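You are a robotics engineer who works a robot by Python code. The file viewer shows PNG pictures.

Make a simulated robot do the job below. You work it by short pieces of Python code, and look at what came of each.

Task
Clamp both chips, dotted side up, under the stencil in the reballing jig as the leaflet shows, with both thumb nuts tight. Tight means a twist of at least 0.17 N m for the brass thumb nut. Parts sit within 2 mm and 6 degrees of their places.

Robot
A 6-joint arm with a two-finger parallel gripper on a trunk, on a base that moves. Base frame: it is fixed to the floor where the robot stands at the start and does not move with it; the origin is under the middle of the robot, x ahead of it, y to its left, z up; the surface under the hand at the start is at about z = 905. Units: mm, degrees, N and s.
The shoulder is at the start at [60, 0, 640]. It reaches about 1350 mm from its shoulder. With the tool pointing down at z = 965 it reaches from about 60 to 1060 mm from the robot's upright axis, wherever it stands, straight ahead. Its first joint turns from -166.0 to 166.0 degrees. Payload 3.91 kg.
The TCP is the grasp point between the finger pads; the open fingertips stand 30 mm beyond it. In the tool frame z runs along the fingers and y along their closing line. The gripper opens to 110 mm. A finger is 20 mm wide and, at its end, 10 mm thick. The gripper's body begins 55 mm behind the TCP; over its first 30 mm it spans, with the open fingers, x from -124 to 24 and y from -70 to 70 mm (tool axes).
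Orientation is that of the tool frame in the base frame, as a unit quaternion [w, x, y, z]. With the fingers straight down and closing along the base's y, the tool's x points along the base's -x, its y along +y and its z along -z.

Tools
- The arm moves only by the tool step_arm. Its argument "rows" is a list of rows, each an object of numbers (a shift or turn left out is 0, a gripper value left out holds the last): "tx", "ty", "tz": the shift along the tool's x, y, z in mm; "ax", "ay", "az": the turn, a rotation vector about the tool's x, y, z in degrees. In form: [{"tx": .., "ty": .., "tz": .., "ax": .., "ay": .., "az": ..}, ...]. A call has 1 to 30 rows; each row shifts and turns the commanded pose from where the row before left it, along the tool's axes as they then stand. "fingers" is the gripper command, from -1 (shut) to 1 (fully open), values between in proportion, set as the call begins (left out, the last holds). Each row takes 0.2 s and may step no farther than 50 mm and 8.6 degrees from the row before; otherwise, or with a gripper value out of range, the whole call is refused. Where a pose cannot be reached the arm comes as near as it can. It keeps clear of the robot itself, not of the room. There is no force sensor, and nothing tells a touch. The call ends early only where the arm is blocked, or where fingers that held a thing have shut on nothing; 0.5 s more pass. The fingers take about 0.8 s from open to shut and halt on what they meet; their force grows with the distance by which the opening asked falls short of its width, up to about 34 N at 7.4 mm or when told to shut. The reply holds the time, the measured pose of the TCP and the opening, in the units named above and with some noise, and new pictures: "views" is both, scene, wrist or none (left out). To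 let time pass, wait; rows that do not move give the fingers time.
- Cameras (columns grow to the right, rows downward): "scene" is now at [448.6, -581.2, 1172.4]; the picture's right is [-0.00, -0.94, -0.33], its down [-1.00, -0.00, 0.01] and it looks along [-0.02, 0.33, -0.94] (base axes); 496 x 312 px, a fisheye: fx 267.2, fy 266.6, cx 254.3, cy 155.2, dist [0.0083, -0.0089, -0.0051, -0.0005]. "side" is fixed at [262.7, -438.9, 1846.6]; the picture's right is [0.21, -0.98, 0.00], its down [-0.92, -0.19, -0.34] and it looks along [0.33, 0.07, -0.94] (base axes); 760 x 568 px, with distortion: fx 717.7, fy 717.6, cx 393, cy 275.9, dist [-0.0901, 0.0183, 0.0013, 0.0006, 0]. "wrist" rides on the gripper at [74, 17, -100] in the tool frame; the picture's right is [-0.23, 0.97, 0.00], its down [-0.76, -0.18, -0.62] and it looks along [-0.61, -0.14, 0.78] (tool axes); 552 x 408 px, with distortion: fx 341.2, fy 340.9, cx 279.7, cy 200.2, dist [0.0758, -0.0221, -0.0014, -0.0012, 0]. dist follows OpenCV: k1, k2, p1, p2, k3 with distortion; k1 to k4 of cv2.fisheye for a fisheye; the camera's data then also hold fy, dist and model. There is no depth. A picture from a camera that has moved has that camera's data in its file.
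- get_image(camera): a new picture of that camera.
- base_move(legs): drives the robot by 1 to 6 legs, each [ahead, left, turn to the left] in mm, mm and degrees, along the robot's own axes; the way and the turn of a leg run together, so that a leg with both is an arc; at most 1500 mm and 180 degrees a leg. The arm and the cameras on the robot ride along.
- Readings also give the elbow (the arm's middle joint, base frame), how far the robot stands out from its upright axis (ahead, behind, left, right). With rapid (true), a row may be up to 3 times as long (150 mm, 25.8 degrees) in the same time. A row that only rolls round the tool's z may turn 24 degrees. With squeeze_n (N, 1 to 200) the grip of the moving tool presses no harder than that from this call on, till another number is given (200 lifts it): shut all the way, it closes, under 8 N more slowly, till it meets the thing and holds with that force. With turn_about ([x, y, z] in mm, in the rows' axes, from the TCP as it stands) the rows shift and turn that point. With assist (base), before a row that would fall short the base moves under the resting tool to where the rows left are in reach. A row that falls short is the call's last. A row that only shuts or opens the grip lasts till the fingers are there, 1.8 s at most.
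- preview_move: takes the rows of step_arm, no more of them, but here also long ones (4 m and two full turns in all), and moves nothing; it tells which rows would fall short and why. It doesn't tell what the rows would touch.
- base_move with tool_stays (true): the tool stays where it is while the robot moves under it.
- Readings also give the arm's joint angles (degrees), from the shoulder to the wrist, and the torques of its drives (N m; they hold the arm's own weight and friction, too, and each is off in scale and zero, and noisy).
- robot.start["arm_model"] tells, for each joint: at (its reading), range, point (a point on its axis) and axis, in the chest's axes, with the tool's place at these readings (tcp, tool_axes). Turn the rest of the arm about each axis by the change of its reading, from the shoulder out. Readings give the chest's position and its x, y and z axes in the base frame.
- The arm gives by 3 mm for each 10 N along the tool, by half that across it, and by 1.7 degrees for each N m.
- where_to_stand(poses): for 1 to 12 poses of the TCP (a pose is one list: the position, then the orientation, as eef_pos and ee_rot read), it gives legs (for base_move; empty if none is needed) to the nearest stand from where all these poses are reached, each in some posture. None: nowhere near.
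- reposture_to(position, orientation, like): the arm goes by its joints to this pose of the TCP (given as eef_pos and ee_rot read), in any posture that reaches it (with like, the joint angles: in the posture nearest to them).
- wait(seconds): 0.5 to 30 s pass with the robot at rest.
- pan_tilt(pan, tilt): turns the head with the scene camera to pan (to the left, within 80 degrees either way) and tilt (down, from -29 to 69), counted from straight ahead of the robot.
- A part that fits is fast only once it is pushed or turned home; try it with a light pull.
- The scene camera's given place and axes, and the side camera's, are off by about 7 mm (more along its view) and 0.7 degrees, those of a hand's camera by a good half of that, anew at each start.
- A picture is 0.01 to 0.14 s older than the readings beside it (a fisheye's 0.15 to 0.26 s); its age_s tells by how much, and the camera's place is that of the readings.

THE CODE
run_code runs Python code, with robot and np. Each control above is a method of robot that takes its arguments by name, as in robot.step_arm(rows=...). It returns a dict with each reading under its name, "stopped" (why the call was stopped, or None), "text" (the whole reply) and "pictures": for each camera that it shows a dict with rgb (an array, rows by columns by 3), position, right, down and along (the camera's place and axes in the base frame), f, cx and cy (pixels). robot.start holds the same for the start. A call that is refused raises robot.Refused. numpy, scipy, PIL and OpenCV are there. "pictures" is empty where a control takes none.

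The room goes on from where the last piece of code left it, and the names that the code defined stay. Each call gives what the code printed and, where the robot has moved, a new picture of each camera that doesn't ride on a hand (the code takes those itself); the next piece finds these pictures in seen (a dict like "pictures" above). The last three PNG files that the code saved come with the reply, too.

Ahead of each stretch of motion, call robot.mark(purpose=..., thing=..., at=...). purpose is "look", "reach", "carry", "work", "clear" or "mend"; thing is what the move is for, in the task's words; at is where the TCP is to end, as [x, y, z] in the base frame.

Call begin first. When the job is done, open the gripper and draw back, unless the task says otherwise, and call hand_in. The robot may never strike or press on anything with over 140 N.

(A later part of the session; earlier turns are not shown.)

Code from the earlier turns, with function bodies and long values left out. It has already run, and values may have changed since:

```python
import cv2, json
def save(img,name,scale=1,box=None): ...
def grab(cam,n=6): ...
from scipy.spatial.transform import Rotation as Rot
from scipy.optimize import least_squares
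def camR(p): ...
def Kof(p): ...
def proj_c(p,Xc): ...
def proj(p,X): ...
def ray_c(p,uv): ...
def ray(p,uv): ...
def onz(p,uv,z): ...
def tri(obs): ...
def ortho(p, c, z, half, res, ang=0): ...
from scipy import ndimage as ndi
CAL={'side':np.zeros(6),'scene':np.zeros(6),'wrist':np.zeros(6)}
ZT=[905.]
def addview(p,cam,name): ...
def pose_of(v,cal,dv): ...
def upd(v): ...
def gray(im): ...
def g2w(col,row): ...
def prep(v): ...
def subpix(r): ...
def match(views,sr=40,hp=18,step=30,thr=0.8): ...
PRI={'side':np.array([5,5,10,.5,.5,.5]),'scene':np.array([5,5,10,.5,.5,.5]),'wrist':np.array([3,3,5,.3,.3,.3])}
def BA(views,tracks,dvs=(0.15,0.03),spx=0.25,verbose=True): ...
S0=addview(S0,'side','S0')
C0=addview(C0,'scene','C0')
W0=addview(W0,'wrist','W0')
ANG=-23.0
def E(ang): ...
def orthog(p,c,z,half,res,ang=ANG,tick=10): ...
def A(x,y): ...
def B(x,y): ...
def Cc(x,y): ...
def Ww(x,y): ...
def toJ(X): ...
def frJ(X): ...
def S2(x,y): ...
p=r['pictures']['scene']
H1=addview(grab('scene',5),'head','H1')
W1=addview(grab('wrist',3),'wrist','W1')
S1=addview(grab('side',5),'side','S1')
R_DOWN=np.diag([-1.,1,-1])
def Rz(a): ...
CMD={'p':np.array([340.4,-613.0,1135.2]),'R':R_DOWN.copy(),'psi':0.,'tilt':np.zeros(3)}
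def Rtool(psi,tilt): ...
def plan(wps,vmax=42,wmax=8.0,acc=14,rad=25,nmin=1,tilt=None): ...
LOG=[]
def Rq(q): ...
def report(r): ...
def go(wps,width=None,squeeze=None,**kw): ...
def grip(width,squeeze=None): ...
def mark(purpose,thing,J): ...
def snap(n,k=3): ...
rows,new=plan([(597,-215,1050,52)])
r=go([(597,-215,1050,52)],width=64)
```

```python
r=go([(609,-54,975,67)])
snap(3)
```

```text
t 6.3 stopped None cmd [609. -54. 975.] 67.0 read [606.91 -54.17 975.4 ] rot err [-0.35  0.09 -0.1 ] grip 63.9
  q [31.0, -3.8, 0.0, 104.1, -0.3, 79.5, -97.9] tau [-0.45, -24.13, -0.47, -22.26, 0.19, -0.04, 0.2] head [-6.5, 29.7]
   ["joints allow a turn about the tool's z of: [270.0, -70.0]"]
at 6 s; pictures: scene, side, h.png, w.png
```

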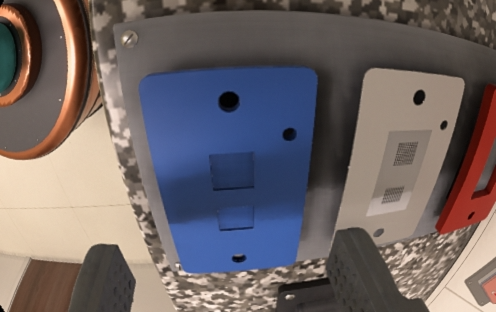

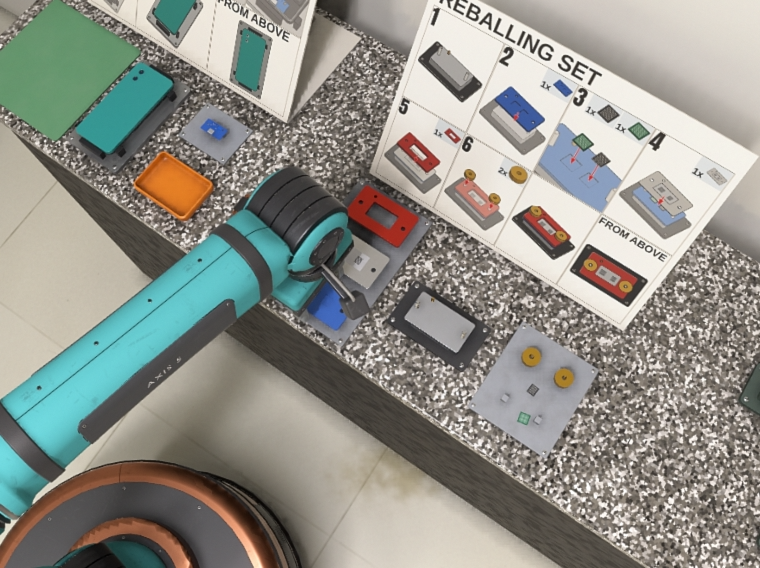

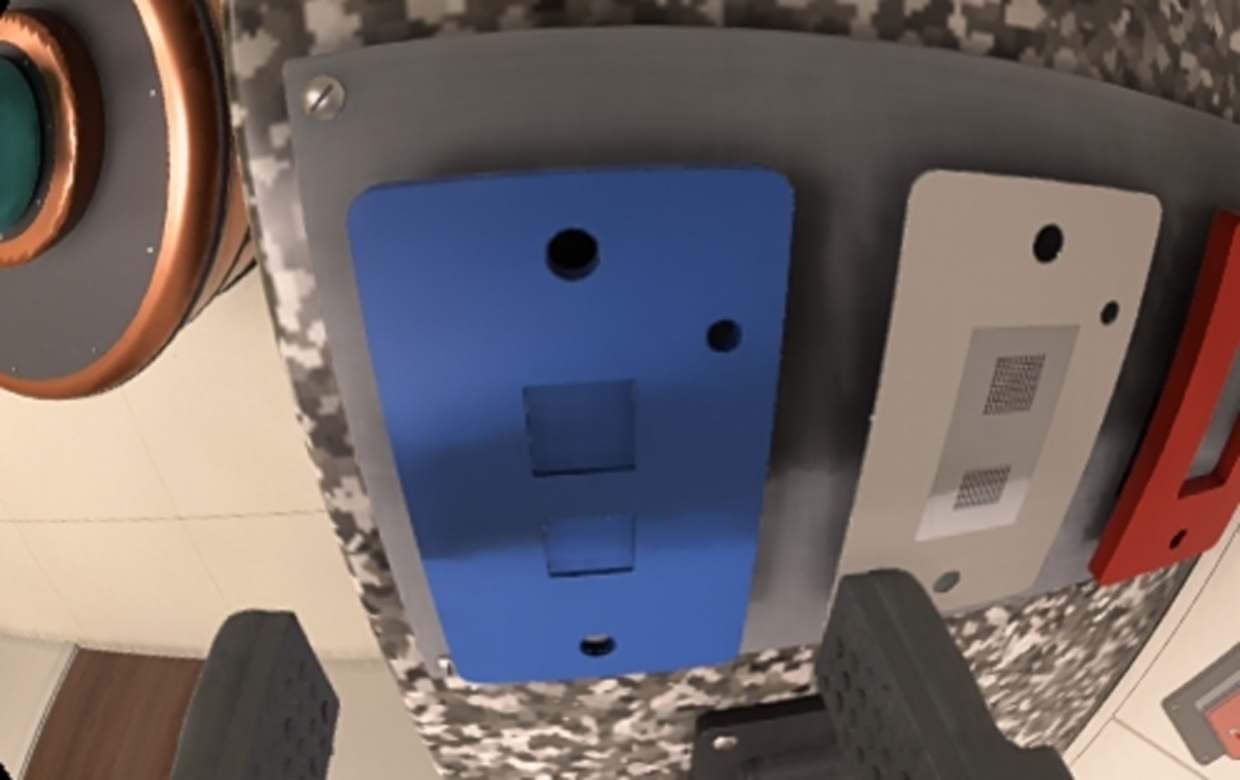

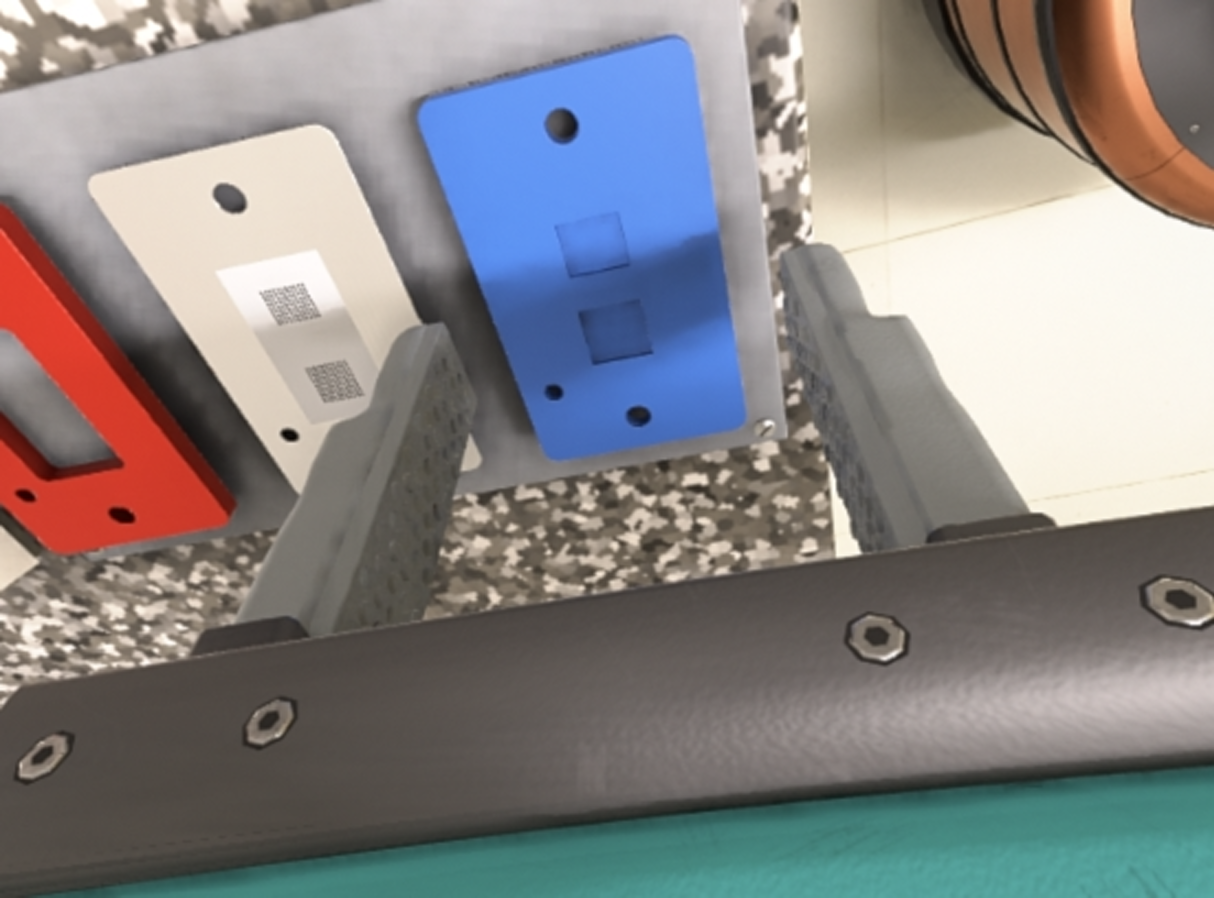

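```python
def T4(R,t):
    T=np.eye(4);T[:3,:3]=R;T[:3,3]=t;return T
def dT(x): return T4(Rot.from_rotvec(np.radians(x[3:])).as_matrix(),x[:3])
inv=np.linalg.inv
ws=[W0,W1,W2,W3]
Ms=[inv(T4(Rq(v['read']['ee_rot']),v['read']['eef_pos']))@T4(v['R0'],v['p0']) for v in ws]
MW0=T4(Rot.from_matrix([m[:3,:3] for m in Ms]).mean().as_matrix(),np.mean([m[:3,3] for m in Ms],0))
for m in Ms: print(m[:3,3],Rot.from_matrix(m[:3,:3]@MW0[:3,:3].T).as_rotvec(degrees=True))
Hs=[MW0@inv(T4(w['R0'],w['p0']))@T4(h['R0'],h['p0']) for w,h in ((W1,H1),(W2,H2),(W3,H3))]
MH0=T4(Rot.from_matrix([m[:3,:3] for m in Hs]).mean().as_matrix(),np.mean([m[:3,3] for m in Hs],0))
for m in Hs: print(m[:3,3],Rot.from_matrix(m[:3,:3]@MH0[:3,:3].T).as_rotvec(degrees=True))
for v in ws: print(v['read']['robot x, y, heading'],v['read']['chest position'],v['read']['chest axes'])
save(np.hstack([W3['rgb'][130:210,160:240],W3['rgb'][90:170,330:410]]),'a.png',9)
save(np.hstack([W2['rgb'][130:210,160:240],W2['rgb'][90:170,330:410]]),'b.png',9)
save(np.hstack([H2['rgb'][215:295,80:160],H2['rgb'][215:295,305:385]]),'c.png',9)
```

```text
[  74.5    17.3  -100.05] [-0.08  0.01 -0.  ]
[  74.5    17.2  -100.15] [-0.14  0.07 -0.  ]
[  73.33   16.88 -101.47] [ 0.11 -0.02 -0.01]
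[  73.84   18.4  -100.92] [ 0.11 -0.06  0.01]
[-58.17 -11.82 -33.64] [ 0.03 -0.04  0.01]
[-56.8  -11.02 -33.22] [-0.07  0.02  0.01]
[-56.96 -11.27 -32.71] [ 0.04  0.03 -0.02]
[2.8, -2.0, -0.3] [61.6, -1.7, 640.0] [[1.0, 0.0, -0.0021], [0.0, 1.0, 0.0025], [0.0021, -0.0025, 1.0]]
[2.8, -2.0, -0.3] [61.6, -1.7, 640.0] [[1.0, 0.0, -0.0021], [0.0, 1.0, 0.0025], [0.0021, -0.0025, 1.0]]
[2.8, -2.0, -0.3] [61.2, -0.6, 639.4] [[1.0, 0.0, -0.0023], [0.0, 1.0, 0.0015], [0.0023, -0.0015, 1.0]]
[2.8, -2.0, -0.3] [61.3, -0.3, 639.4] [[1.0, 0.0, -0.0025], [0.0, 1.0, 0.0009], [0.0025, -0.0009, 1.0]]
at 6 s; pictures: a.png, b.png, c.png
```

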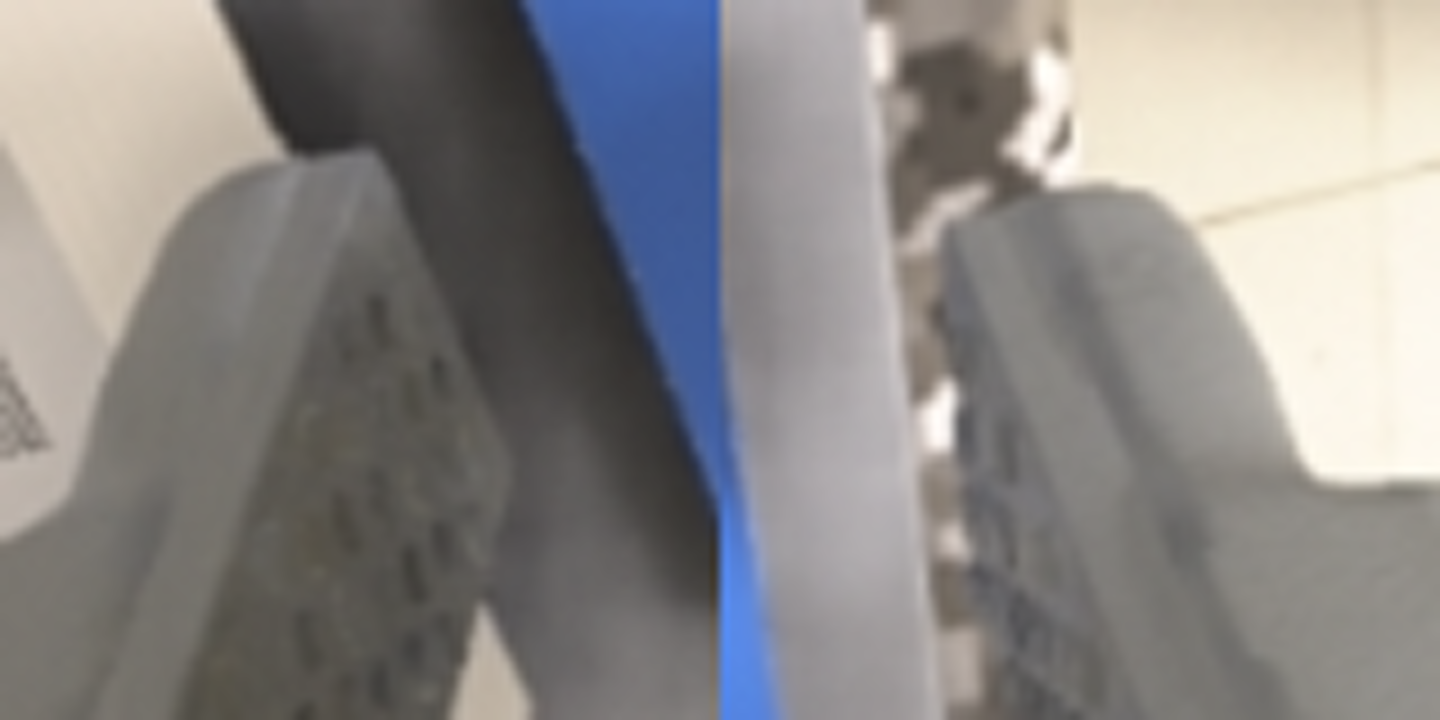

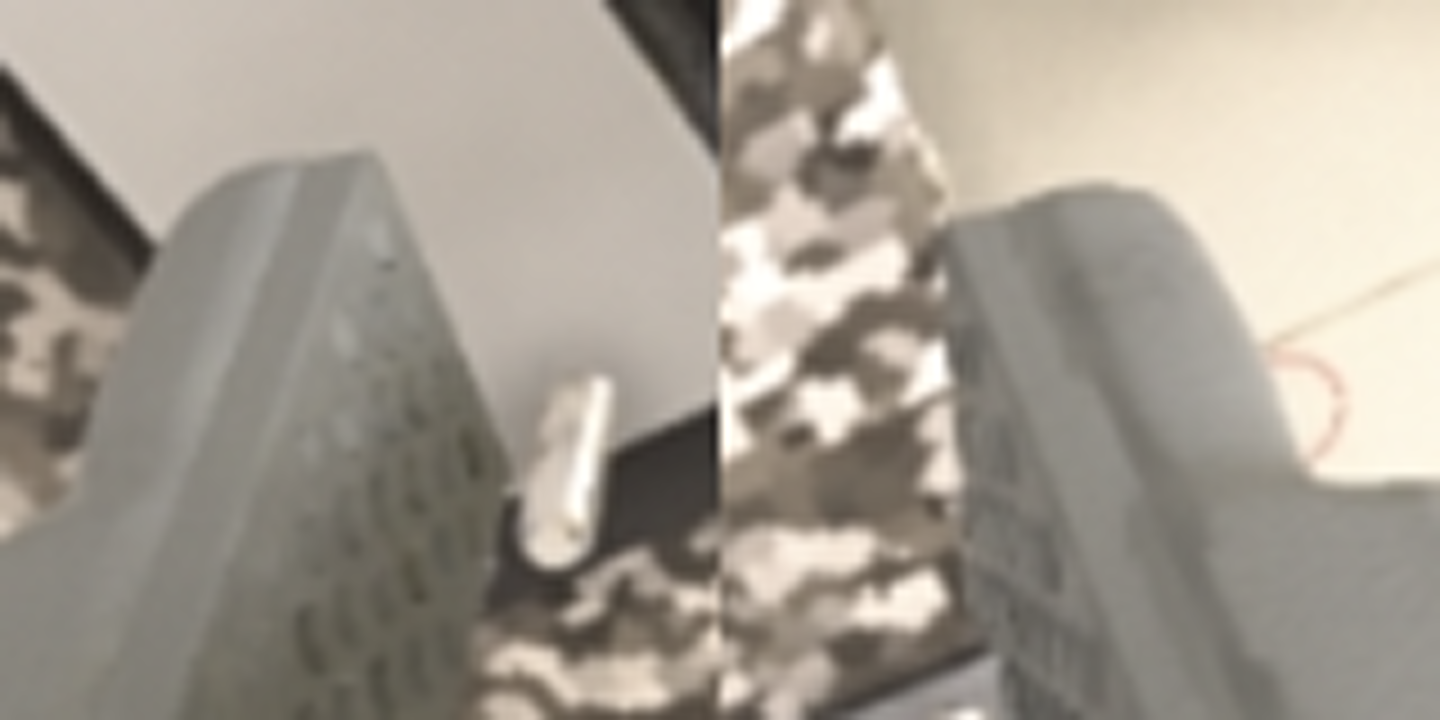

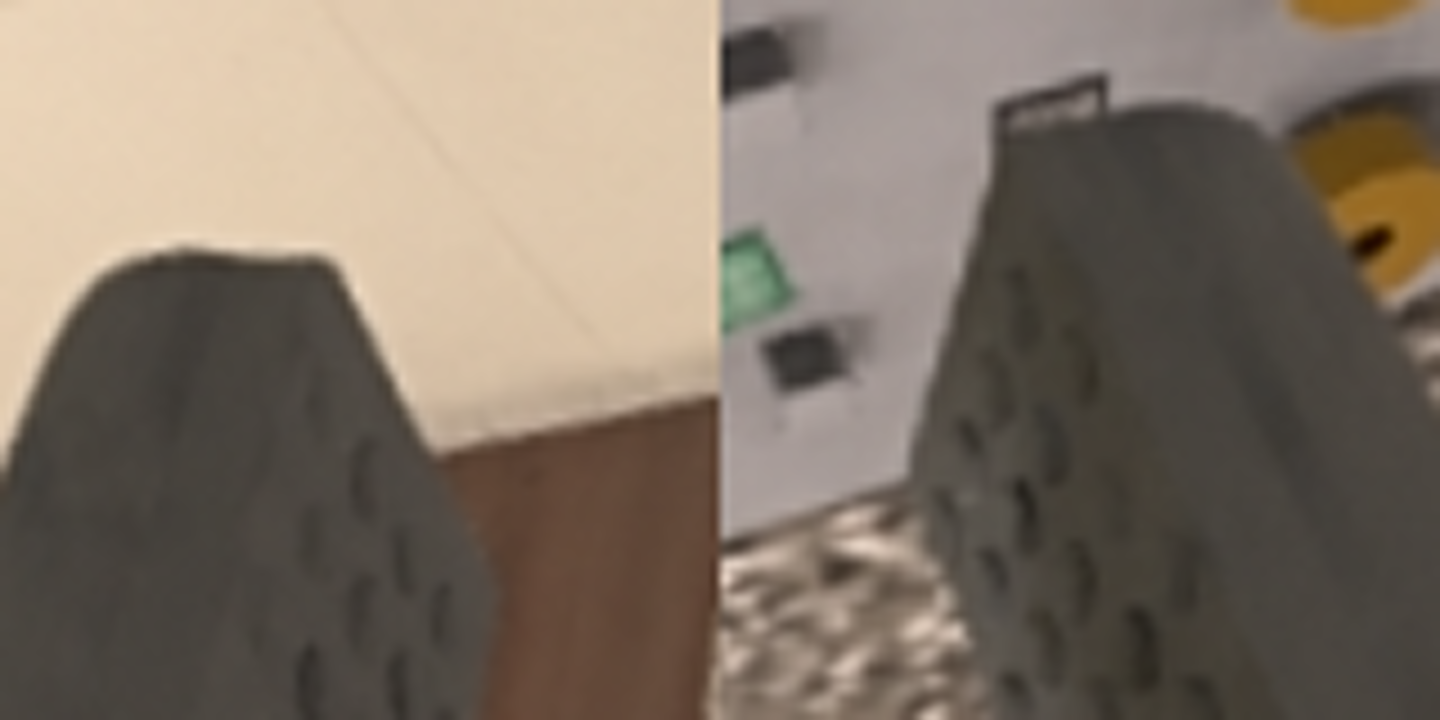

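```python
def px(x,y,s,o): return np.array([o[0]+(x+.5)/s-.5,o[1]+(y+.5)/s-.5])
FING={'wrist':[((10,-55,30),px(408,212,8,(100,130)),.6),((-10,-55,30),px(556,490,8,(100,130)),1.),((10,55,30),px(196,170,8,(390,80)),.6),((-10,55,30),px(189,515,8,(390,80)),1.5),
 ((10,-32,30),px(373,148,9,(160,130)),.4),((-10,-32,30),px(514,467,9,(160,130)),.8),((10,32,30),px(946-720,220,9,(330,90)),.4)],
 'head':[((-10,55,30),px(382,275,7,(0,200)),.4),((10,55,30),px(546,530,7,(0,200)),.5),((-10,-55,30),px(199,129,7,(370,200)),.4),((10,-55,30),px(82,392,7,(370,200)),.5),
 ((-10,32,30),px(332,257,9,(80,215)),.4),((10,32,30),px(501,585,9,(80,215)),.8),((-10,-32,30),px(998-720,137,9,(305,215)),.6),((10,-32,30),px(908-720,472,9,(305,215)),.8)]}
MNT={'wrist':MW0@dT(CAL['wrist']),'head':MH0@dT(CAL['head'])}; MN0={'wrist':MW0,'head':MH0}
def setpose(v,T): v['position']=T[:3,3].copy(); v['right'],v['down'],v['along']=T[:3,:3].T.copy()
ST={}
def addst(n):
    h,w=globals()['H%s'%n],globals()['W%s'%n]
    Tr=T4(Rq(w['read']['ee_rot']),w['read']['eef_pos'])
    ST[n]=dict(h=h,w=w,Tr=Tr,Tw=T4(w['R0'],w['p0'])@inv(MW0),Th=T4(h['R0'],h['p0'])@inv(MH0),T=Tr.copy(),cmd=w['cmd']); updst(n)
def updst(n):
    s=ST[n]; setpose(s['h'],s['T']@MNT['head']); setpose(s['w'],s['T']@MNT['wrist'])
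def fres(c,M):
    v=W1 if c=='wrist' else H1
    X=np.array([f[0] for f in FING[c]],float); uv=np.array([f[1] for f in FING[c]]); sg=np.array([f[2] for f in FING[c]])
    return (proj_c(v,(X-M[:3,3])@M[:3,:3])-uv)/sg[:,None]
for c in MNT:
    s=least_squares(lambda x:np.r_[fres(c,MN0[c]@dT(x)).ravel(),(x-CAL[c])/[5,5,5,.2,.2,.2]],CAL[c]); print(c,s.x,s.fun); MNT[c]=MN0[c]@dT(s.x)
for n in (1,2,3): addst(n)
def v6(T): return np.r_[T[:3,3],Rot.from_matrix(T[:3,:3]).as_rotvec(degrees=True)]
def Tof(v): return T4(camR(v),v['position'])
def rigBA(sts,free,tracks,extra=[],spx=0.1,verbose=True,sp=(1.0,0.25)):
    # free: list of groups of views that share one free pose
    views=[v for g in free for v in g]+[ST[n][k] for n in sts for k in 'hw']
    ob={v['name']:([],[]) for v in views}; nt=len(tracks); X0=np.array([t[0] for t in tracks])
    for k,(X,o) in enumerate(tracks):
        for n,uv in o:
            if n in ob: ob[n][0].append(k); ob[n][1].append(uv)
    rays={};wts={};ids={}
    for v in views:
        n=v['name']
        if ob[n][0]:
            ids[n]=np.array(ob[n][0]); rays[n]=ray_c(v,ob[n][1]); d=np.c_[X0[ids[n]],np.full(len(ids[n]),ZT[0])]-v['position']; L=np.linalg.norm(d,axis=1)
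            wts[n]=1/np.hypot(spx*L/v['f']/np.sqrt(np.abs(d[:,2])/L),0.04)
    rw={n:np.ones(len(ids[n])) for n in ids}
    exr=[[(v['name'],ray_c(v,uv)[0],v['f']) for v,uv in o] for o in extra]
    def unpack(x):
        M={'wrist':MN0['wrist']@dT(x[0:6]),'head':MN0['head']@dT(x[6:12])}; P={};TS={}; i=13
        for g in free:
            for v in g: P[v['name']]=T4(g[0]['R0'],g[0]['p0'])@dT(x[i:i+6])
            i+=6
        for n in sts:
            TS[n]=ST[n]['Tr']@dT(x[i:i+6]); i+=6
            P[ST[n]['h']['name']]=TS[n]@M['head']; P[ST[n]['w']['name']]=TS[n]@M['wrist']
        return M,P,TS
    def f(x,full=False):
        M,P,TS=unpack(x); z=x[12]; S=np.zeros((nt,2));Wt=np.zeros(nt)+1e-12;PP={}
        for n in rays:
            t=P[n][:3,3]; d=rays[n]@P[n][:3,:3].T; PP[n]=t[:2]+d[:,:2]*((z-t[2])/d[:,2])[:,None]
            w=wts[n]**2*rw[n]; S[ids[n]]+=PP[n]*w[:,None]; Wt[ids[n]]+=w
        Mn=S/Wt[:,None]; e={n:(PP[n]-Mn[ids[n]])*wts[n][:,None] for n in PP}
        ex=[]
        for o in exr:
            A_=np.zeros((3,3));b=np.zeros(3);Q=[]
            for n,rc,ff in o:
                d=P[n][:3,:3]@rc; m=np.eye(3)-np.outer(d,d); A_+=m; b+=m@P[n][:3,3]; Q.append((m,P[n][:3,3],ff))
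            X=np.linalg.solve(A_,b); ex+=[m@(X-t)/np.linalg.norm(X-t)*ff/0.3 for m,t,ff in Q]
        if full: return e,ex
        out=[(e[n]*np.sqrt(rw[n])[:,None]).ravel() for n in e]+ex
        out+=[fres(c,M[c]).ravel() for c in M]+[x[0:6]/PRI['wrist'],x[6:12]/PRI['head'],[(z-905)/5]]
        nf=len(free); out+=[(x[13:13+6*nf].reshape(-1,6)/PRI['side']).ravel(),(x[13+6*nf:].reshape(-1,6)/np.repeat(sp,3)).ravel()]
        return np.concatenate(out)
    x=np.concatenate([v6(inv(MN0[c])@MNT[c]) for c in ('wrist','head')]+[[ZT[0]]]+[v6(inv(T4(g[0]['R0'],g[0]['p0']))@Tof(g[0])) for g in free]+[v6(inv(ST[n]['Tr'])@ST[n]['T']) for n in sts])
    for it in range(8):
        r0=f(x); J=np.array([(f(x+1e-4*e_)-r0)/1e-4 for e_ in np.eye(len(x))]).T
        x=x-np.linalg.solve(J.T@J,J.T@r0)
        e,ex=f(x,True); c_=max(1.5,8/2**it); rw={n:1/(1+(np.linalg.norm(e[n],axis=1)/c_)**2)**2 for n in e}
    sig=np.sqrt(np.diag(inv(J.T@J))); M,P,TS=unpack(x); MNT.update(M); ZT[0]=x[12]
    for g in free:
        for v in g: setpose(v,P[v['name']])
    for n in sts: ST[n]['T']=TS[n]
    for n in ST: updst(n)
    if verbose:
        print('wrist',x[:6],sig[:6]);print('head',x[6:12],sig[6:12]);print('ZT',x[12],sig[12])
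        print({n:(len(e[n]),round(float(np.median(np.linalg.norm(e[n],axis=1))),2)) for n in e})
        print('fing',[np.round(fres(c,M[c]).ravel(),1) for c in M],'extra',[round(float(np.linalg.norm(a)),1) for a in ex])
        for n in sts: showst(n)
def dJ(Ta,Tb): return np.r_[toJ(Ta[:3,3]-Tb[:3,3]),toJ(Rot.from_matrix(Ta[:3,:3]@Tb[:3,:3].T).as_rotvec(degrees=True))]
def showst(n):
    s=ST[n];T=s['T'];c=s['cmd']
    print(n,'tcp',toJ(T[:3,3]),'tip',toJ((T@[0,0,30,1])[:3]),'rot',dJ(T,T4(Rtool(c['psi'],np.zeros(3)),c['p']))[3:],'psi',c['psi'])
    print('    -cmd',dJ(T,T4(c['R'],c['p'])),'-read',dJ(T,s['Tr']),'\n    -w',dJ(T,s['Tw']),'-h',dJ(T,s['Th']))
vs=[S1,C0,H1,W1,H2,W2,H3,W3]
def hp_(x,y): return px(x,y,2.5,(0,0))
def wp_(x,y): return px(x,y,2.2,(0,0))
EXTRA=[[(H3,hp_(572.5,254)),(W3,wp_(638,415.5))],[(H3,hp_(597.5,646)),(W3,wp_(562,126))],[(H3,hp_(723.5,335.5)),(W3,wp_(554,392))],[(H3,hp_(1109.5,312)),(W3,wp_(289,435))],[(H3,hp_(946,581)),(W3,wp_(229,198))]]
tr=match(vs,sr=20,step=24);print(len(tr)); rigBA([1,2,3],[[S1,S0],[C0]],tr,verbose=False)
tr=match(vs,sr=5,step=20);print(len(tr)); rigBA([1,2,3],[[S1,S0],[C0]],tr,EXTRA)
for o in EXTRA: X,e=tri(o); print(toJ(X),e)
```

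```text
wrist [-1.28 -1.54  2.95 -0.23  0.26 -0.19] [-0.71 -0.42  1.    1.19  1.18 -0.34  0.17  1.06  0.79 -0.86  0.84  2.17 -1.87 -0.31  0.22  0.04  1.15 -0.4   0.55 -0.7 ]
head [-11.02 -12.67   6.45  -0.06   0.49  -0.03] [ 0.77 -0.07  3.12  2.98  1.48 -1.23 -1.43  2.63 -2.   -2.56  0.31  1.93  0.18 -2.34 -2.33  1.97 -0.38 -1.03  0.42 -1.36  1.3  -1.75]
501
code3:43: RuntimeWarning: overflow encountered in cast
  m=proj_c(p,Xc).astype(np.float32)
727
wrist [-1.43 -0.23  0.82  0.04  0.39 -0.22] [0.2  0.32 0.19 0.12 0.07 0.09]
head [-10.62 -12.62   6.86  -0.08   0.32   0.04] [0.16 0.17 0.12 0.12 0.09 0.07]
ZT 905.3466727573543 0.6056267091013331
{'S1': (436, 0.29), 'C0': (443, 0.28), 'H1': (226, 0.57), 'W1': (514, 0.35), 'H2': (267, 0.48), 'W2': (168, 0.52), 'H3': (27, 1.9), 'W3': (51, 0.05)}
fing [array([ 1.5, -1.8,  1.9,  0.1, -3.6, -0. , -1.6,  0.8,  2.5, -2.6,  1.2,  0.9, -6.1, -0.6]), array([-1.1,  0.2,  2.1,  3.3,  2.7, -1.2, -0.5,  3. , -4.3, -2.2, -0.5,  2.2,  0.2, -2.1, -2.2,  2.3])] extra [1.9, 1.0, 2.6, 2.5, 0.8, 0.5, 1.5, 1.1, 0.7, 0.6]
1 tcp [ 553.55 -429.31 1133.29] tip [ 553.53 -429.35 1103.29] rot [-0.08  0.03 -0.08] psi 0.0
    -cmd [ 0.69  1.95 -1.91 -0.08  0.03 -0.08] -read [ 0.56  2.01 -1.71 -0.03 -0.08 -0.08] 
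    -w [ 1.09  2.23 -1.08 -0.13 -0.2  -0.08] -h [ 0.09  2.31 -1.48 -0.12 -0.14 -0.07]
2 tcp [ 595.34 -215.69 1051.77] tip [ 595.31 -215.56 1021.77] rot [ 0.25  0.06 -0.21] psi 52.0
    -cmd [-1.66 -0.69  1.77  0.25  0.06 -0.21] -read [ 0.66  0.32 -0.23  0.1  -0.11 -0.06] 
    -w [-0.25 -0.21 -1.11  0.11 -0.   -0.06] -h [ 0.27  0.19 -1.17  0.11 -0.07 -0.05]
3 tcp [605.41 -57.05 977.44] tip [605.39 -57.33 947.45] rot [-0.54  0.04 -0.25] psi 67.0
    -cmd [-3.59 -3.05  2.44 -0.54  0.04 -0.25] -read [-1.5  -2.88  2.04 -0.19 -0.06 -0.16] 
    -w [-0.75 -3.19  1.66 -0.25  0.05 -0.15] -h [-0.69 -2.81  2.12 -0.22  0.09 -0.17]
[609.   -17.48 921.07] [array([-0.6, -0. ]), array([-0.3,  0. ])]
[609.28 -90.   921.  ] [array([-0.8, -0. ]), array([-0.8,  0.2])]
[628.04 -29.37 921.04] [array([-0.3, -0. ]), array([-0.1,  0. ])]
[701.1  -29.2  916.95] [array([0.4, 0. ]), array([ 0.3, -0.3])]
[682.18 -89.95 917.08] [array([0.2, 0. ]), array([ 0.2, -0.1])]
at 6 s; pictures: none, as the robot has not moved
```

```python
def fres_all(M):
    # pad half width and inset are solved linearly inside
    def g(q):
        o=[]
        for c in ('wrist','head'):
            v=W1 if c=='wrist' else H1
            X=np.array([f[0] for f in FING[c]],float); X[:,0]+=np.sign(X[:,0])*q[0]; X[:,1]+=np.sign(X[:,1])*q[1]
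            uv=np.array([f[1] for f in FING[c]]); sg=np.array([f[2] for f in FING[c]])
            o.append(((proj_c(v,(X-M[c][:3,3])@M[c][:3,:3])-uv)/sg[:,None]).ravel())
        return np.concatenate(o)
    r0=g(FQ); J=np.array([(g(FQ+1e-3*e)-r0)/1e-3 for e in np.eye(2)]).T; d=-np.linalg.lstsq(J,r0,rcond=None)[0]
    return r0+J@d,FQ+d
FQ=np.array([-.8,0.])
_M={}
def fres(c,M):
    _M[c]=M
    return np.zeros(1) if c=='wrist' else fres_all(_M)[0]
for i in range(2):
    rigBA([1,2,3],[[S1,S0],[C0]],tr,EXTRA,verbose=False); FQ=fres_all(MNT)[1]; print(FQ)
    tr=match(vs,sr=5,step=16)
rigBA([1,2,3],[[S1,S0],[C0]],tr,EXTRA)
for o in EXTRA: X,e=tri(o); print(toJ(X),e)
```

```text
[-0.55  0.72]
[-0.57  0.67]
wrist [-1.47  0.04 -0.36 -0.08  0.42 -0.15] [0.2  0.33 0.41 0.12 0.06 0.09]
head [-10.43 -12.56   5.88   0.07   0.26   0.07] [0.17 0.19 0.23 0.12 0.09 0.07]
ZT 905.0050473223262 0.6697161569389473
{'S1': (704, 0.3), 'C0': (719, 0.29), 'H1': (345, 0.59), 'W1': (790, 0.37), 'H2': (431, 0.44), 'W2': (273, 0.46), 'H3': (47, 1.17), 'W3': (85, 0.03)}
fing [array([0.]), array([ 1.5, -0.9,  0.7, -1.7, -2.8,  0.4, -1.3, -0.9,  1.1, -1.1, -0.6, -1.3, -3.5, -0.2,  1. ,  1.9,  0.3, -0.1,  1.3,  0.6,  1. , -0.4, -4.8, -0.5, -2.3,
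        0. ,  1. , -1.1, -0.7, -0. ])] extra [2.0, 1.0, 2.6, 2.5, 0.9, 0.5, 1.5, 1.1, 0.7, 0.7]
1 tcp [ 553.24 -430.22 1133.77] tip [ 553.16 -430.31 1103.77] rot [-0.17  0.14 -0.06] psi 0.0
    -cmd [ 0.38  1.04 -1.43 -0.17  0.14 -0.06] -read [ 0.25  1.09 -1.23 -0.12  0.03 -0.06] 
    -w [ 0.78  1.32 -0.61 -0.22 -0.08 -0.07] -h [-0.22  1.4  -1.   -0.21 -0.03 -0.06]
2 tcp [ 595.47 -215.39 1051.7 ] tip [ 595.44 -215.34 1021.7 ] rot [ 0.09  0.07 -0.2 ] psi 52.0
    -cmd [-1.53 -0.39  1.7   0.09  0.07 -0.2 ] -read [ 0.8   0.63 -0.3  -0.06 -0.1  -0.05] 
    -w [-0.12  0.1  -1.18 -0.05  0.   -0.05] -h [ 0.41  0.49 -1.24 -0.05 -0.06 -0.04]
3 tcp [605.57 -56.48 976.97] tip [605.58 -56.75 946.98] rot [-0.51 -0.02 -0.21] psi 67.0
    -cmd [-3.43 -2.48  1.97 -0.51 -0.02 -0.21] -read [-1.34 -2.31  1.57 -0.16 -0.11 -0.11] 
    -w [-0.58 -2.62  1.19 -0.22 -0.   -0.1 ] -h [-0.53 -2.25  1.65 -0.19  0.03 -0.12]
[609.21 -16.39 921.04] [array([-0.6, -0. ]), array([-0.3,  0. ])]
[609.51 -89.32 920.72] [array([-0.8, -0. ]), array([-0.8,  0.2])]
[628.36 -28.34 920.97] [array([-0.3, -0. ]), array([-0.1,  0.1])]
[701.85 -28.14 916.87] [array([0.5, 0. ]), array([ 0.3, -0.3])]
[682.85 -89.25 916.8 ] [array([0.2, 0. ]), array([ 0.2, -0.1])]
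at 6 s; pictures: none, as the robot has not moved
```

```python
r=robot.wait(seconds=0.5); report(r)
snap(4); addst(4)
for a,b in ((H3,H4),(W3,W4)):
    print(a['age_s'],b['age_s'],a['p0'],b['p0'])
    ga,gb=cv2.cvtColor(a['rgb'],cv2.COLOR_RGB2GRAY),cv2.cvtColor(b['rgb'],cv2.COLOR_RGB2GRAY)
    p0=np.array([o[0 if a is H3 else 1][1] for o in EXTRA],np.float32).reshape(-1,1,2)
    p1,st_,er=cv2.calcOpticalFlowPyrLK(ga,gb,p0,None,winSize=(25,25)); print((p1-p0).reshape(-1,2))
import os
os.remove('h.png');os.remove('w.png')
```

```text
t 6.8 stopped None cmd [609. -54. 975.] 67.0 read [606.96 -54.04 975.5 ] rot err [-0.16 -0.03 -0.1 ] grip 63.9
  q [31.1, -3.8, 0.0, 104.1, -0.2, 79.5, -98.0] tau [0.08, -23.06, -0.78, -22.45, 0.21, 0.11, 0.2] head [-6.5, 29.7]
0.242 0.252 [ 569.7 -238.3 1008.2] [ 569.7 -238.2 1008.4]
[[ 0.07 10.58]
 [-0.52  5.92]
 [-0.17  9.98]
 [-0.89  7.84]
 [ 1.85  3.52]]
0.029 0.039 [ 492.  -347.2 1076.8] [ 492.  -347.2 1076.7]
[[ 0.02 -0.4 ]
 [-0.08 -0.43]
 [-0.   -0.32]
 [ 0.02 -0.34]
 [-0.13 -0.34]]
at 7 s; pictures: scene, side
```

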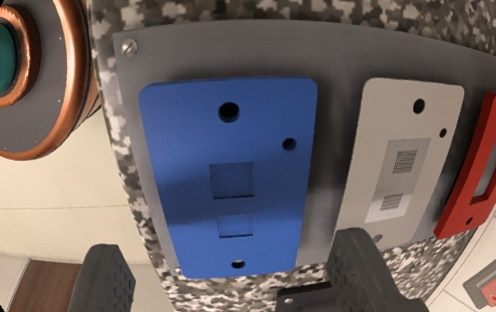

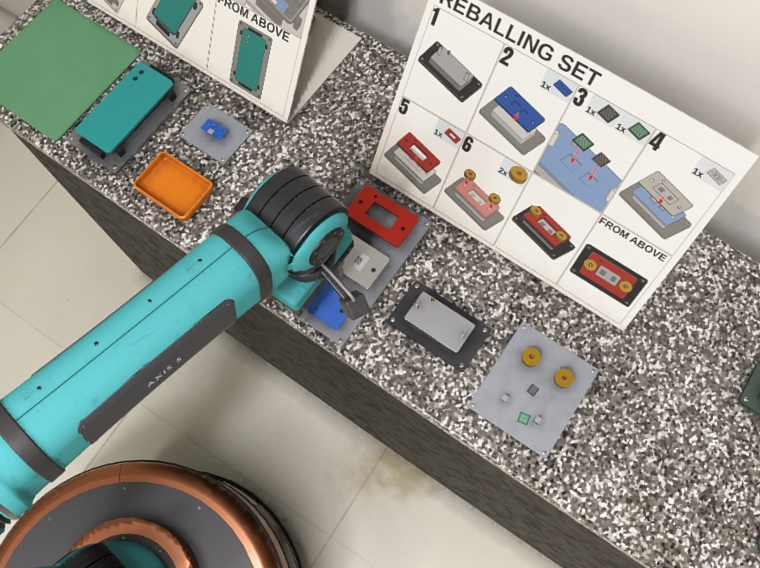

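```python
def lk(a,b,uv):
    ga,gb=cv2.cvtColor(a['rgb'],cv2.COLOR_RGB2GRAY),cv2.cvtColor(b['rgb'],cv2.COLOR_RGB2GRAY)
    return cv2.calcOpticalFlowPyrLK(ga,gb,np.array(uv,np.float32).reshape(-1,1,2),None,winSize=(29,29))[0].reshape(-1,2)[0].astype(float)
def samp(v,Xj,fn):
    uv=proj(v,frJ(Xj)); img=fn(v['rgbf'])
    return ndi.map_coordinates(img,[uv[...,1],uv[...,0]],order=3,mode='nearest')
lum=lambda a:a.mean(-1)
def edgepos(prof,ts,sign=0):
    # centroid of the gradient round its peak
    g=np.gradient(prof,axis=-1); g=np.abs(g) if sign==0 else np.maximum(g*sign,0)
    out=[];st=[]
    for gi in g:
        k=int(np.argmax(gi)); th=gi[k]*0.4; a=k;b=k
        while a>0 and gi[a-1]>th:a-=1
        while b<len(gi)-1 and gi[b+1]>th:b+=1
        w=gi[a:b+1]-th+1e-9; out.append((ts[a:b+1]*w).sum()/w.sum()); st.append(gi[a:b+1].sum() if 0<k<len(gi)-1 else 0)
    return np.array(out),np.array(st)
def circle(v,c,r0,fn=lum,sign=0,dr=1.2,angs=None,fixr=False,it=3):
    c=np.array(c,float); r=r0; th=np.radians(np.arange(0,360,6) if angs is None else np.array(angs)); D=np.c_[np.cos(th),np.sin(th),0*th]
    for i in range(it):
        ts=np.linspace(-dr,dr,41); pr=samp(v,c+D[:,None,:]*(r+ts)[None,:,None],fn)
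        e,st=edgepos(pr,ts,sign); w=(st>0.2*np.median(st))*1.; Am=D[:,:2] if fixr else np.c_[D[:,:2],np.ones(len(D))]
        for j in range(5):
            s=np.linalg.lstsq(Am*w[:,None],e*w,rcond=None)[0]; res=e-Am@s; w=(st>0.2*np.median(st))/(1+(res/(3*np.median(np.abs(res))+.01))**2)
        c[:2]+=s[:2]; r+=0 if fixr else s[2]
    return c,r,float(np.median(np.abs(res)))
blu=lambda a:a[...,2]
EX0=[[(H4,lk(H3,H4,o[0][1])),(W4,lk(W3,W4,o[1][1]))] for o in EXTRA]
dummy=lambda v:dict(v,name='x'+v['name'])
ST[1]['h']=dummy(H1); ST[2]['h']=dummy(H2)
vs=[S1,C0,H1,W1,H2,W2,H4,W4]; FREE=[[S1,S0],[C0],[H1],[H2]]
tr=match(vs,sr=12,step=20); rigBA([1,2,4],FREE,tr,EX0,verbose=False)
for i in range(2):
    EXTRA=[]
    for o,r0 in zip(EX0,(3.4,3.4,2.4,2.4,3.4)):
        X=toJ(tri(o)[0]); oo=[]
        for v,uv in o:
            c,r_,e=circle(v,toJ(onz(v,uv,X[2])[0]),r0,blu,1,dr=0.9); oo.append((v,proj(v,frJ(c))))
            if i: print(v['name'],c,round(r_,2),round(e,3))
        EXTRA.append(oo)
    tr=match(vs,sr=5,step=16); FQ=fres_all(MNT)[1]
    rigBA([1,2,4],FREE,tr,EXTRA,verbose=i>0)
print(FQ,'H1 vs mount',v6(inv(ST[1]['T']@MNT['head'])@Tof(H1)))
for o in EXTRA: X,e=tri(o); print(toJ(X),e)
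```

```text
H4 [609.72 -17.82 922.35] 3.22 0.025
W4 [609.71 -17.65 922.35] 3.13 0.055
H4 [609.93 -89.31 922.09] 3.06 0.049
W4 [610.02 -88.94 922.09] 3.21 0.029
H4 [628.56 -29.51 922.5 ] 2.32 0.037
W4 [628.61 -29.5  922.5 ] 2.23 0.037
H4 [700.02 -29.25 918.87] 2.21 0.042
W4 [700.26 -29.12 918.87] 2.11 0.024
H4 [684.09 -88.16 917.75] 3.33 0.388
W4 [682.26 -88.43 917.75] 3.18 0.028
wrist [-1.4  -0.37  1.1  -0.06  0.3  -0.27] [0.23 0.33 0.44 0.12 0.08 0.09]
head [-10.77 -12.45   5.7    0.17   0.36   0.01] [0.19 0.23 0.24 0.14 0.1  0.07]
ZT 905.2170458327561 0.6931164831057727
{'S1': (709, 0.25), 'C0': (721, 0.28), 'H1': (350, 0.15), 'H2': (436, 0.34), 'W1': (804, 0.24), 'W2': (272, 0.25), 'H4': (38, 0.24), 'W4': (88, 0.16)}
fing [array([0.]), array([ 0.9, -0.6,  0.7, -0.9,  0.5,  0.6, -0. , -0.3,  1.4, -0.6, -0.1, -0.4, -0.4,  0.3,  2.5,  1.4,  1.6,  0.2,  1.2,  0.5,  0.6, -0. , -2.5, -1. , -1.2,
        0.2,  1.2, -1.3, -0.7,  0.2])] extra [0.1, 0.1, 0.2, 0.2, 0.2, 0.1, 0.7, 0.5, 4.8, 4.7]
1 tcp [ 553.05 -430.74 1134.46] tip [ 553.   -430.72 1104.46] rot [ 0.04  0.1  -0.07] psi 0.0
    -cmd [ 0.2   0.52 -0.74  0.04  0.1  -0.07] -read [ 0.07  0.58 -0.54  0.09 -0.   -0.07] 
    -w [ 0.6   0.8   0.08 -0.01 -0.12 -0.07] -h [-0.4   0.88 -0.31 -0.   -0.07 -0.06]
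2 tcp [ 595.05 -216.58 1052.91] tip [ 594.99 -216.46 1022.91] rot [ 0.22  0.1  -0.23] psi 52.0
    -cmd [-1.95 -1.58  2.91  0.22  0.1  -0.23] -read [ 0.37 -0.56  0.91  0.07 -0.07 -0.07] 
    -w [-0.55 -1.09  0.03  0.08  0.04 -0.08] -h [-0.02 -0.7  -0.03  0.08 -0.03 -0.07]
4 tcp [606.25 -55.5  975.9 ] tip [606.31 -55.66 945.9 ] rot [-0.32 -0.11 -0.16] psi 67.0
    -cmd [-2.75 -1.5   0.9  -0.32 -0.11 -0.16] -read [-0.71 -1.46  0.4  -0.16 -0.08 -0.07] 
    -w [ 0.06 -1.79  0.1  -0.11 -0.08 -0.06] -h [ 0.18 -1.4   0.47 -0.08 -0.05 -0.08]
[-0.49  0.57] H1 vs mount [ 1.53  0.13 -0.08 -0.08 -0.23 -0.03]
[609.7  -17.77 922.49] [array([-0., -0.]), array([-0.,  0.])]
[609.96 -89.   922.33] [array([0.1, 0. ]), array([ 0.1, -0. ])]
[628.59 -29.51 922.5 ] [array([0.1, 0. ]), array([ 0., -0.])]
[700.1  -29.23 918.92] [array([0.2, 0. ]), array([ 0.1, -0.1])]
[683.28 -88.1  917.51] [array([-1.4, -0.1]), array([-1.5,  1. ])]
at 7 s; pictures: none, as the robot has not moved
```

```python
EXTRA=EXTRA[:4]; FING['head']=FING['head'][4:]
for i in range(2):
    FQ=fres_all(MNT)[1]; rigBA([1,2,4],FREE,tr,EXTRA,verbose=i>0)
print(FQ,'H1 vs mount',v6(inv(ST[1]['T']@MNT['head'])@Tof(H1)))
for o in EXTRA: X,e=tri(o); print(toJ(X),e)
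print(MNT['wrist'][:3,3],MNT['head'][:3,3])
def oj(v,c,half,res,tick=10): return orthog(v,frJ(c)[:2],c[2],half,res,ANG,tick)
save(np.vstack([oj(v,(610,-53,922.4),(55,35),0.09) for v in (H4,W4)]),'a.png')
save(np.vstack([oj(v,(669,-205,925),(55,35),0.09) for v in (H2,W2)]),'b.png')
```

```text
wrist [-1.28 -0.47  0.7  -0.11  0.28 -0.12] [0.3  0.35 0.5  0.12 0.11 0.1 ]
head [-10.52 -13.06   5.03  -0.01   0.21   0.12] [0.2  0.25 0.31 0.14 0.11 0.11]
ZT 904.7583121013919 0.7088920631058425
{'S1': (709, 0.23), 'C0': (721, 0.28), 'H1': (350, 0.15), 'H2': (436, 0.34), 'W1': (804, 0.24), 'W2': (272, 0.25), 'H4': (38, 0.25), 'W4': (88, 0.12)}
fing [array([0.]), array([ 0.4,  0.1,  0.5, -0.7,  0.1,  0.1, -0.2, -0.6,  0.2,  0.2, -0.6, -0.1, -0.7, -0.1, -0.4,  0.3, -0.3,  0.2,  0.8, -0.8, -0.7,  0. ])] extra [0.4, 0.2, 0.0, 0.0, 0.5, 0.3, 0.4, 0.3]
1 tcp [ 552.64 -431.31 1134.85] tip [ 552.56 -431.33 1104.85] rot [-0.04  0.14 -0.01] psi 0.0
    -cmd [-0.22 -0.05 -0.35 -0.04  0.14 -0.01] -read [-0.35  0.   -0.15  0.01  0.04 -0.01] 
    -w [ 0.18  0.23  0.48 -0.09 -0.08 -0.01] -h [-0.82  0.31  0.08 -0.08 -0.03  0.  ]
2 tcp [ 595.12 -216.43 1053.02] tip [ 595.08 -216.35 1023.02] rot [ 0.14  0.06 -0.16] psi 52.0
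    -cmd [-1.88 -1.43  3.02  0.14  0.06 -0.16] -read [ 0.44 -0.41  1.02 -0.01 -0.11 -0.01] 
    -w [-0.48 -0.94  0.14  0.    0.   -0.01] -h [ 0.05 -0.55  0.08  0.   -0.07 -0.  ]
4 tcp [606.61 -55.08 975.37] tip [606.7  -55.16 945.37] rot [-0.15 -0.16 -0.09] psi 67.0
    -cmd [-2.39 -1.08  0.37 -0.15 -0.16 -0.09] -read [-0.35 -1.05 -0.13  0.01 -0.13  0.01] 
    -w [ 0.42 -1.38 -0.43  0.05 -0.12  0.02] -h [ 0.54 -0.99 -0.06  0.08 -0.09 -0.01]
[-0.48  0.75] H1 vs mount [ 1.4   0.57  0.37  0.16 -0.21 -0.04]
[610.09 -16.82 921.73] [array([-0.1, -0. ]), array([-0.1,  0. ])]
[610.21 -88.52 921.75] [array([0., 0.]), array([ 0., -0.])]
[629.07 -28.69 921.78] [array([-0.1, -0. ]), array([-0.1,  0. ])]
[700.89 -28.45 918.3 ] [array([-0.1, -0. ]), array([-0.1,  0.1])]
[ 74.26  16.19 -99.81] [-66.16  -2.14 -21.23]
at 7 s; pictures: a.png, b.png
```

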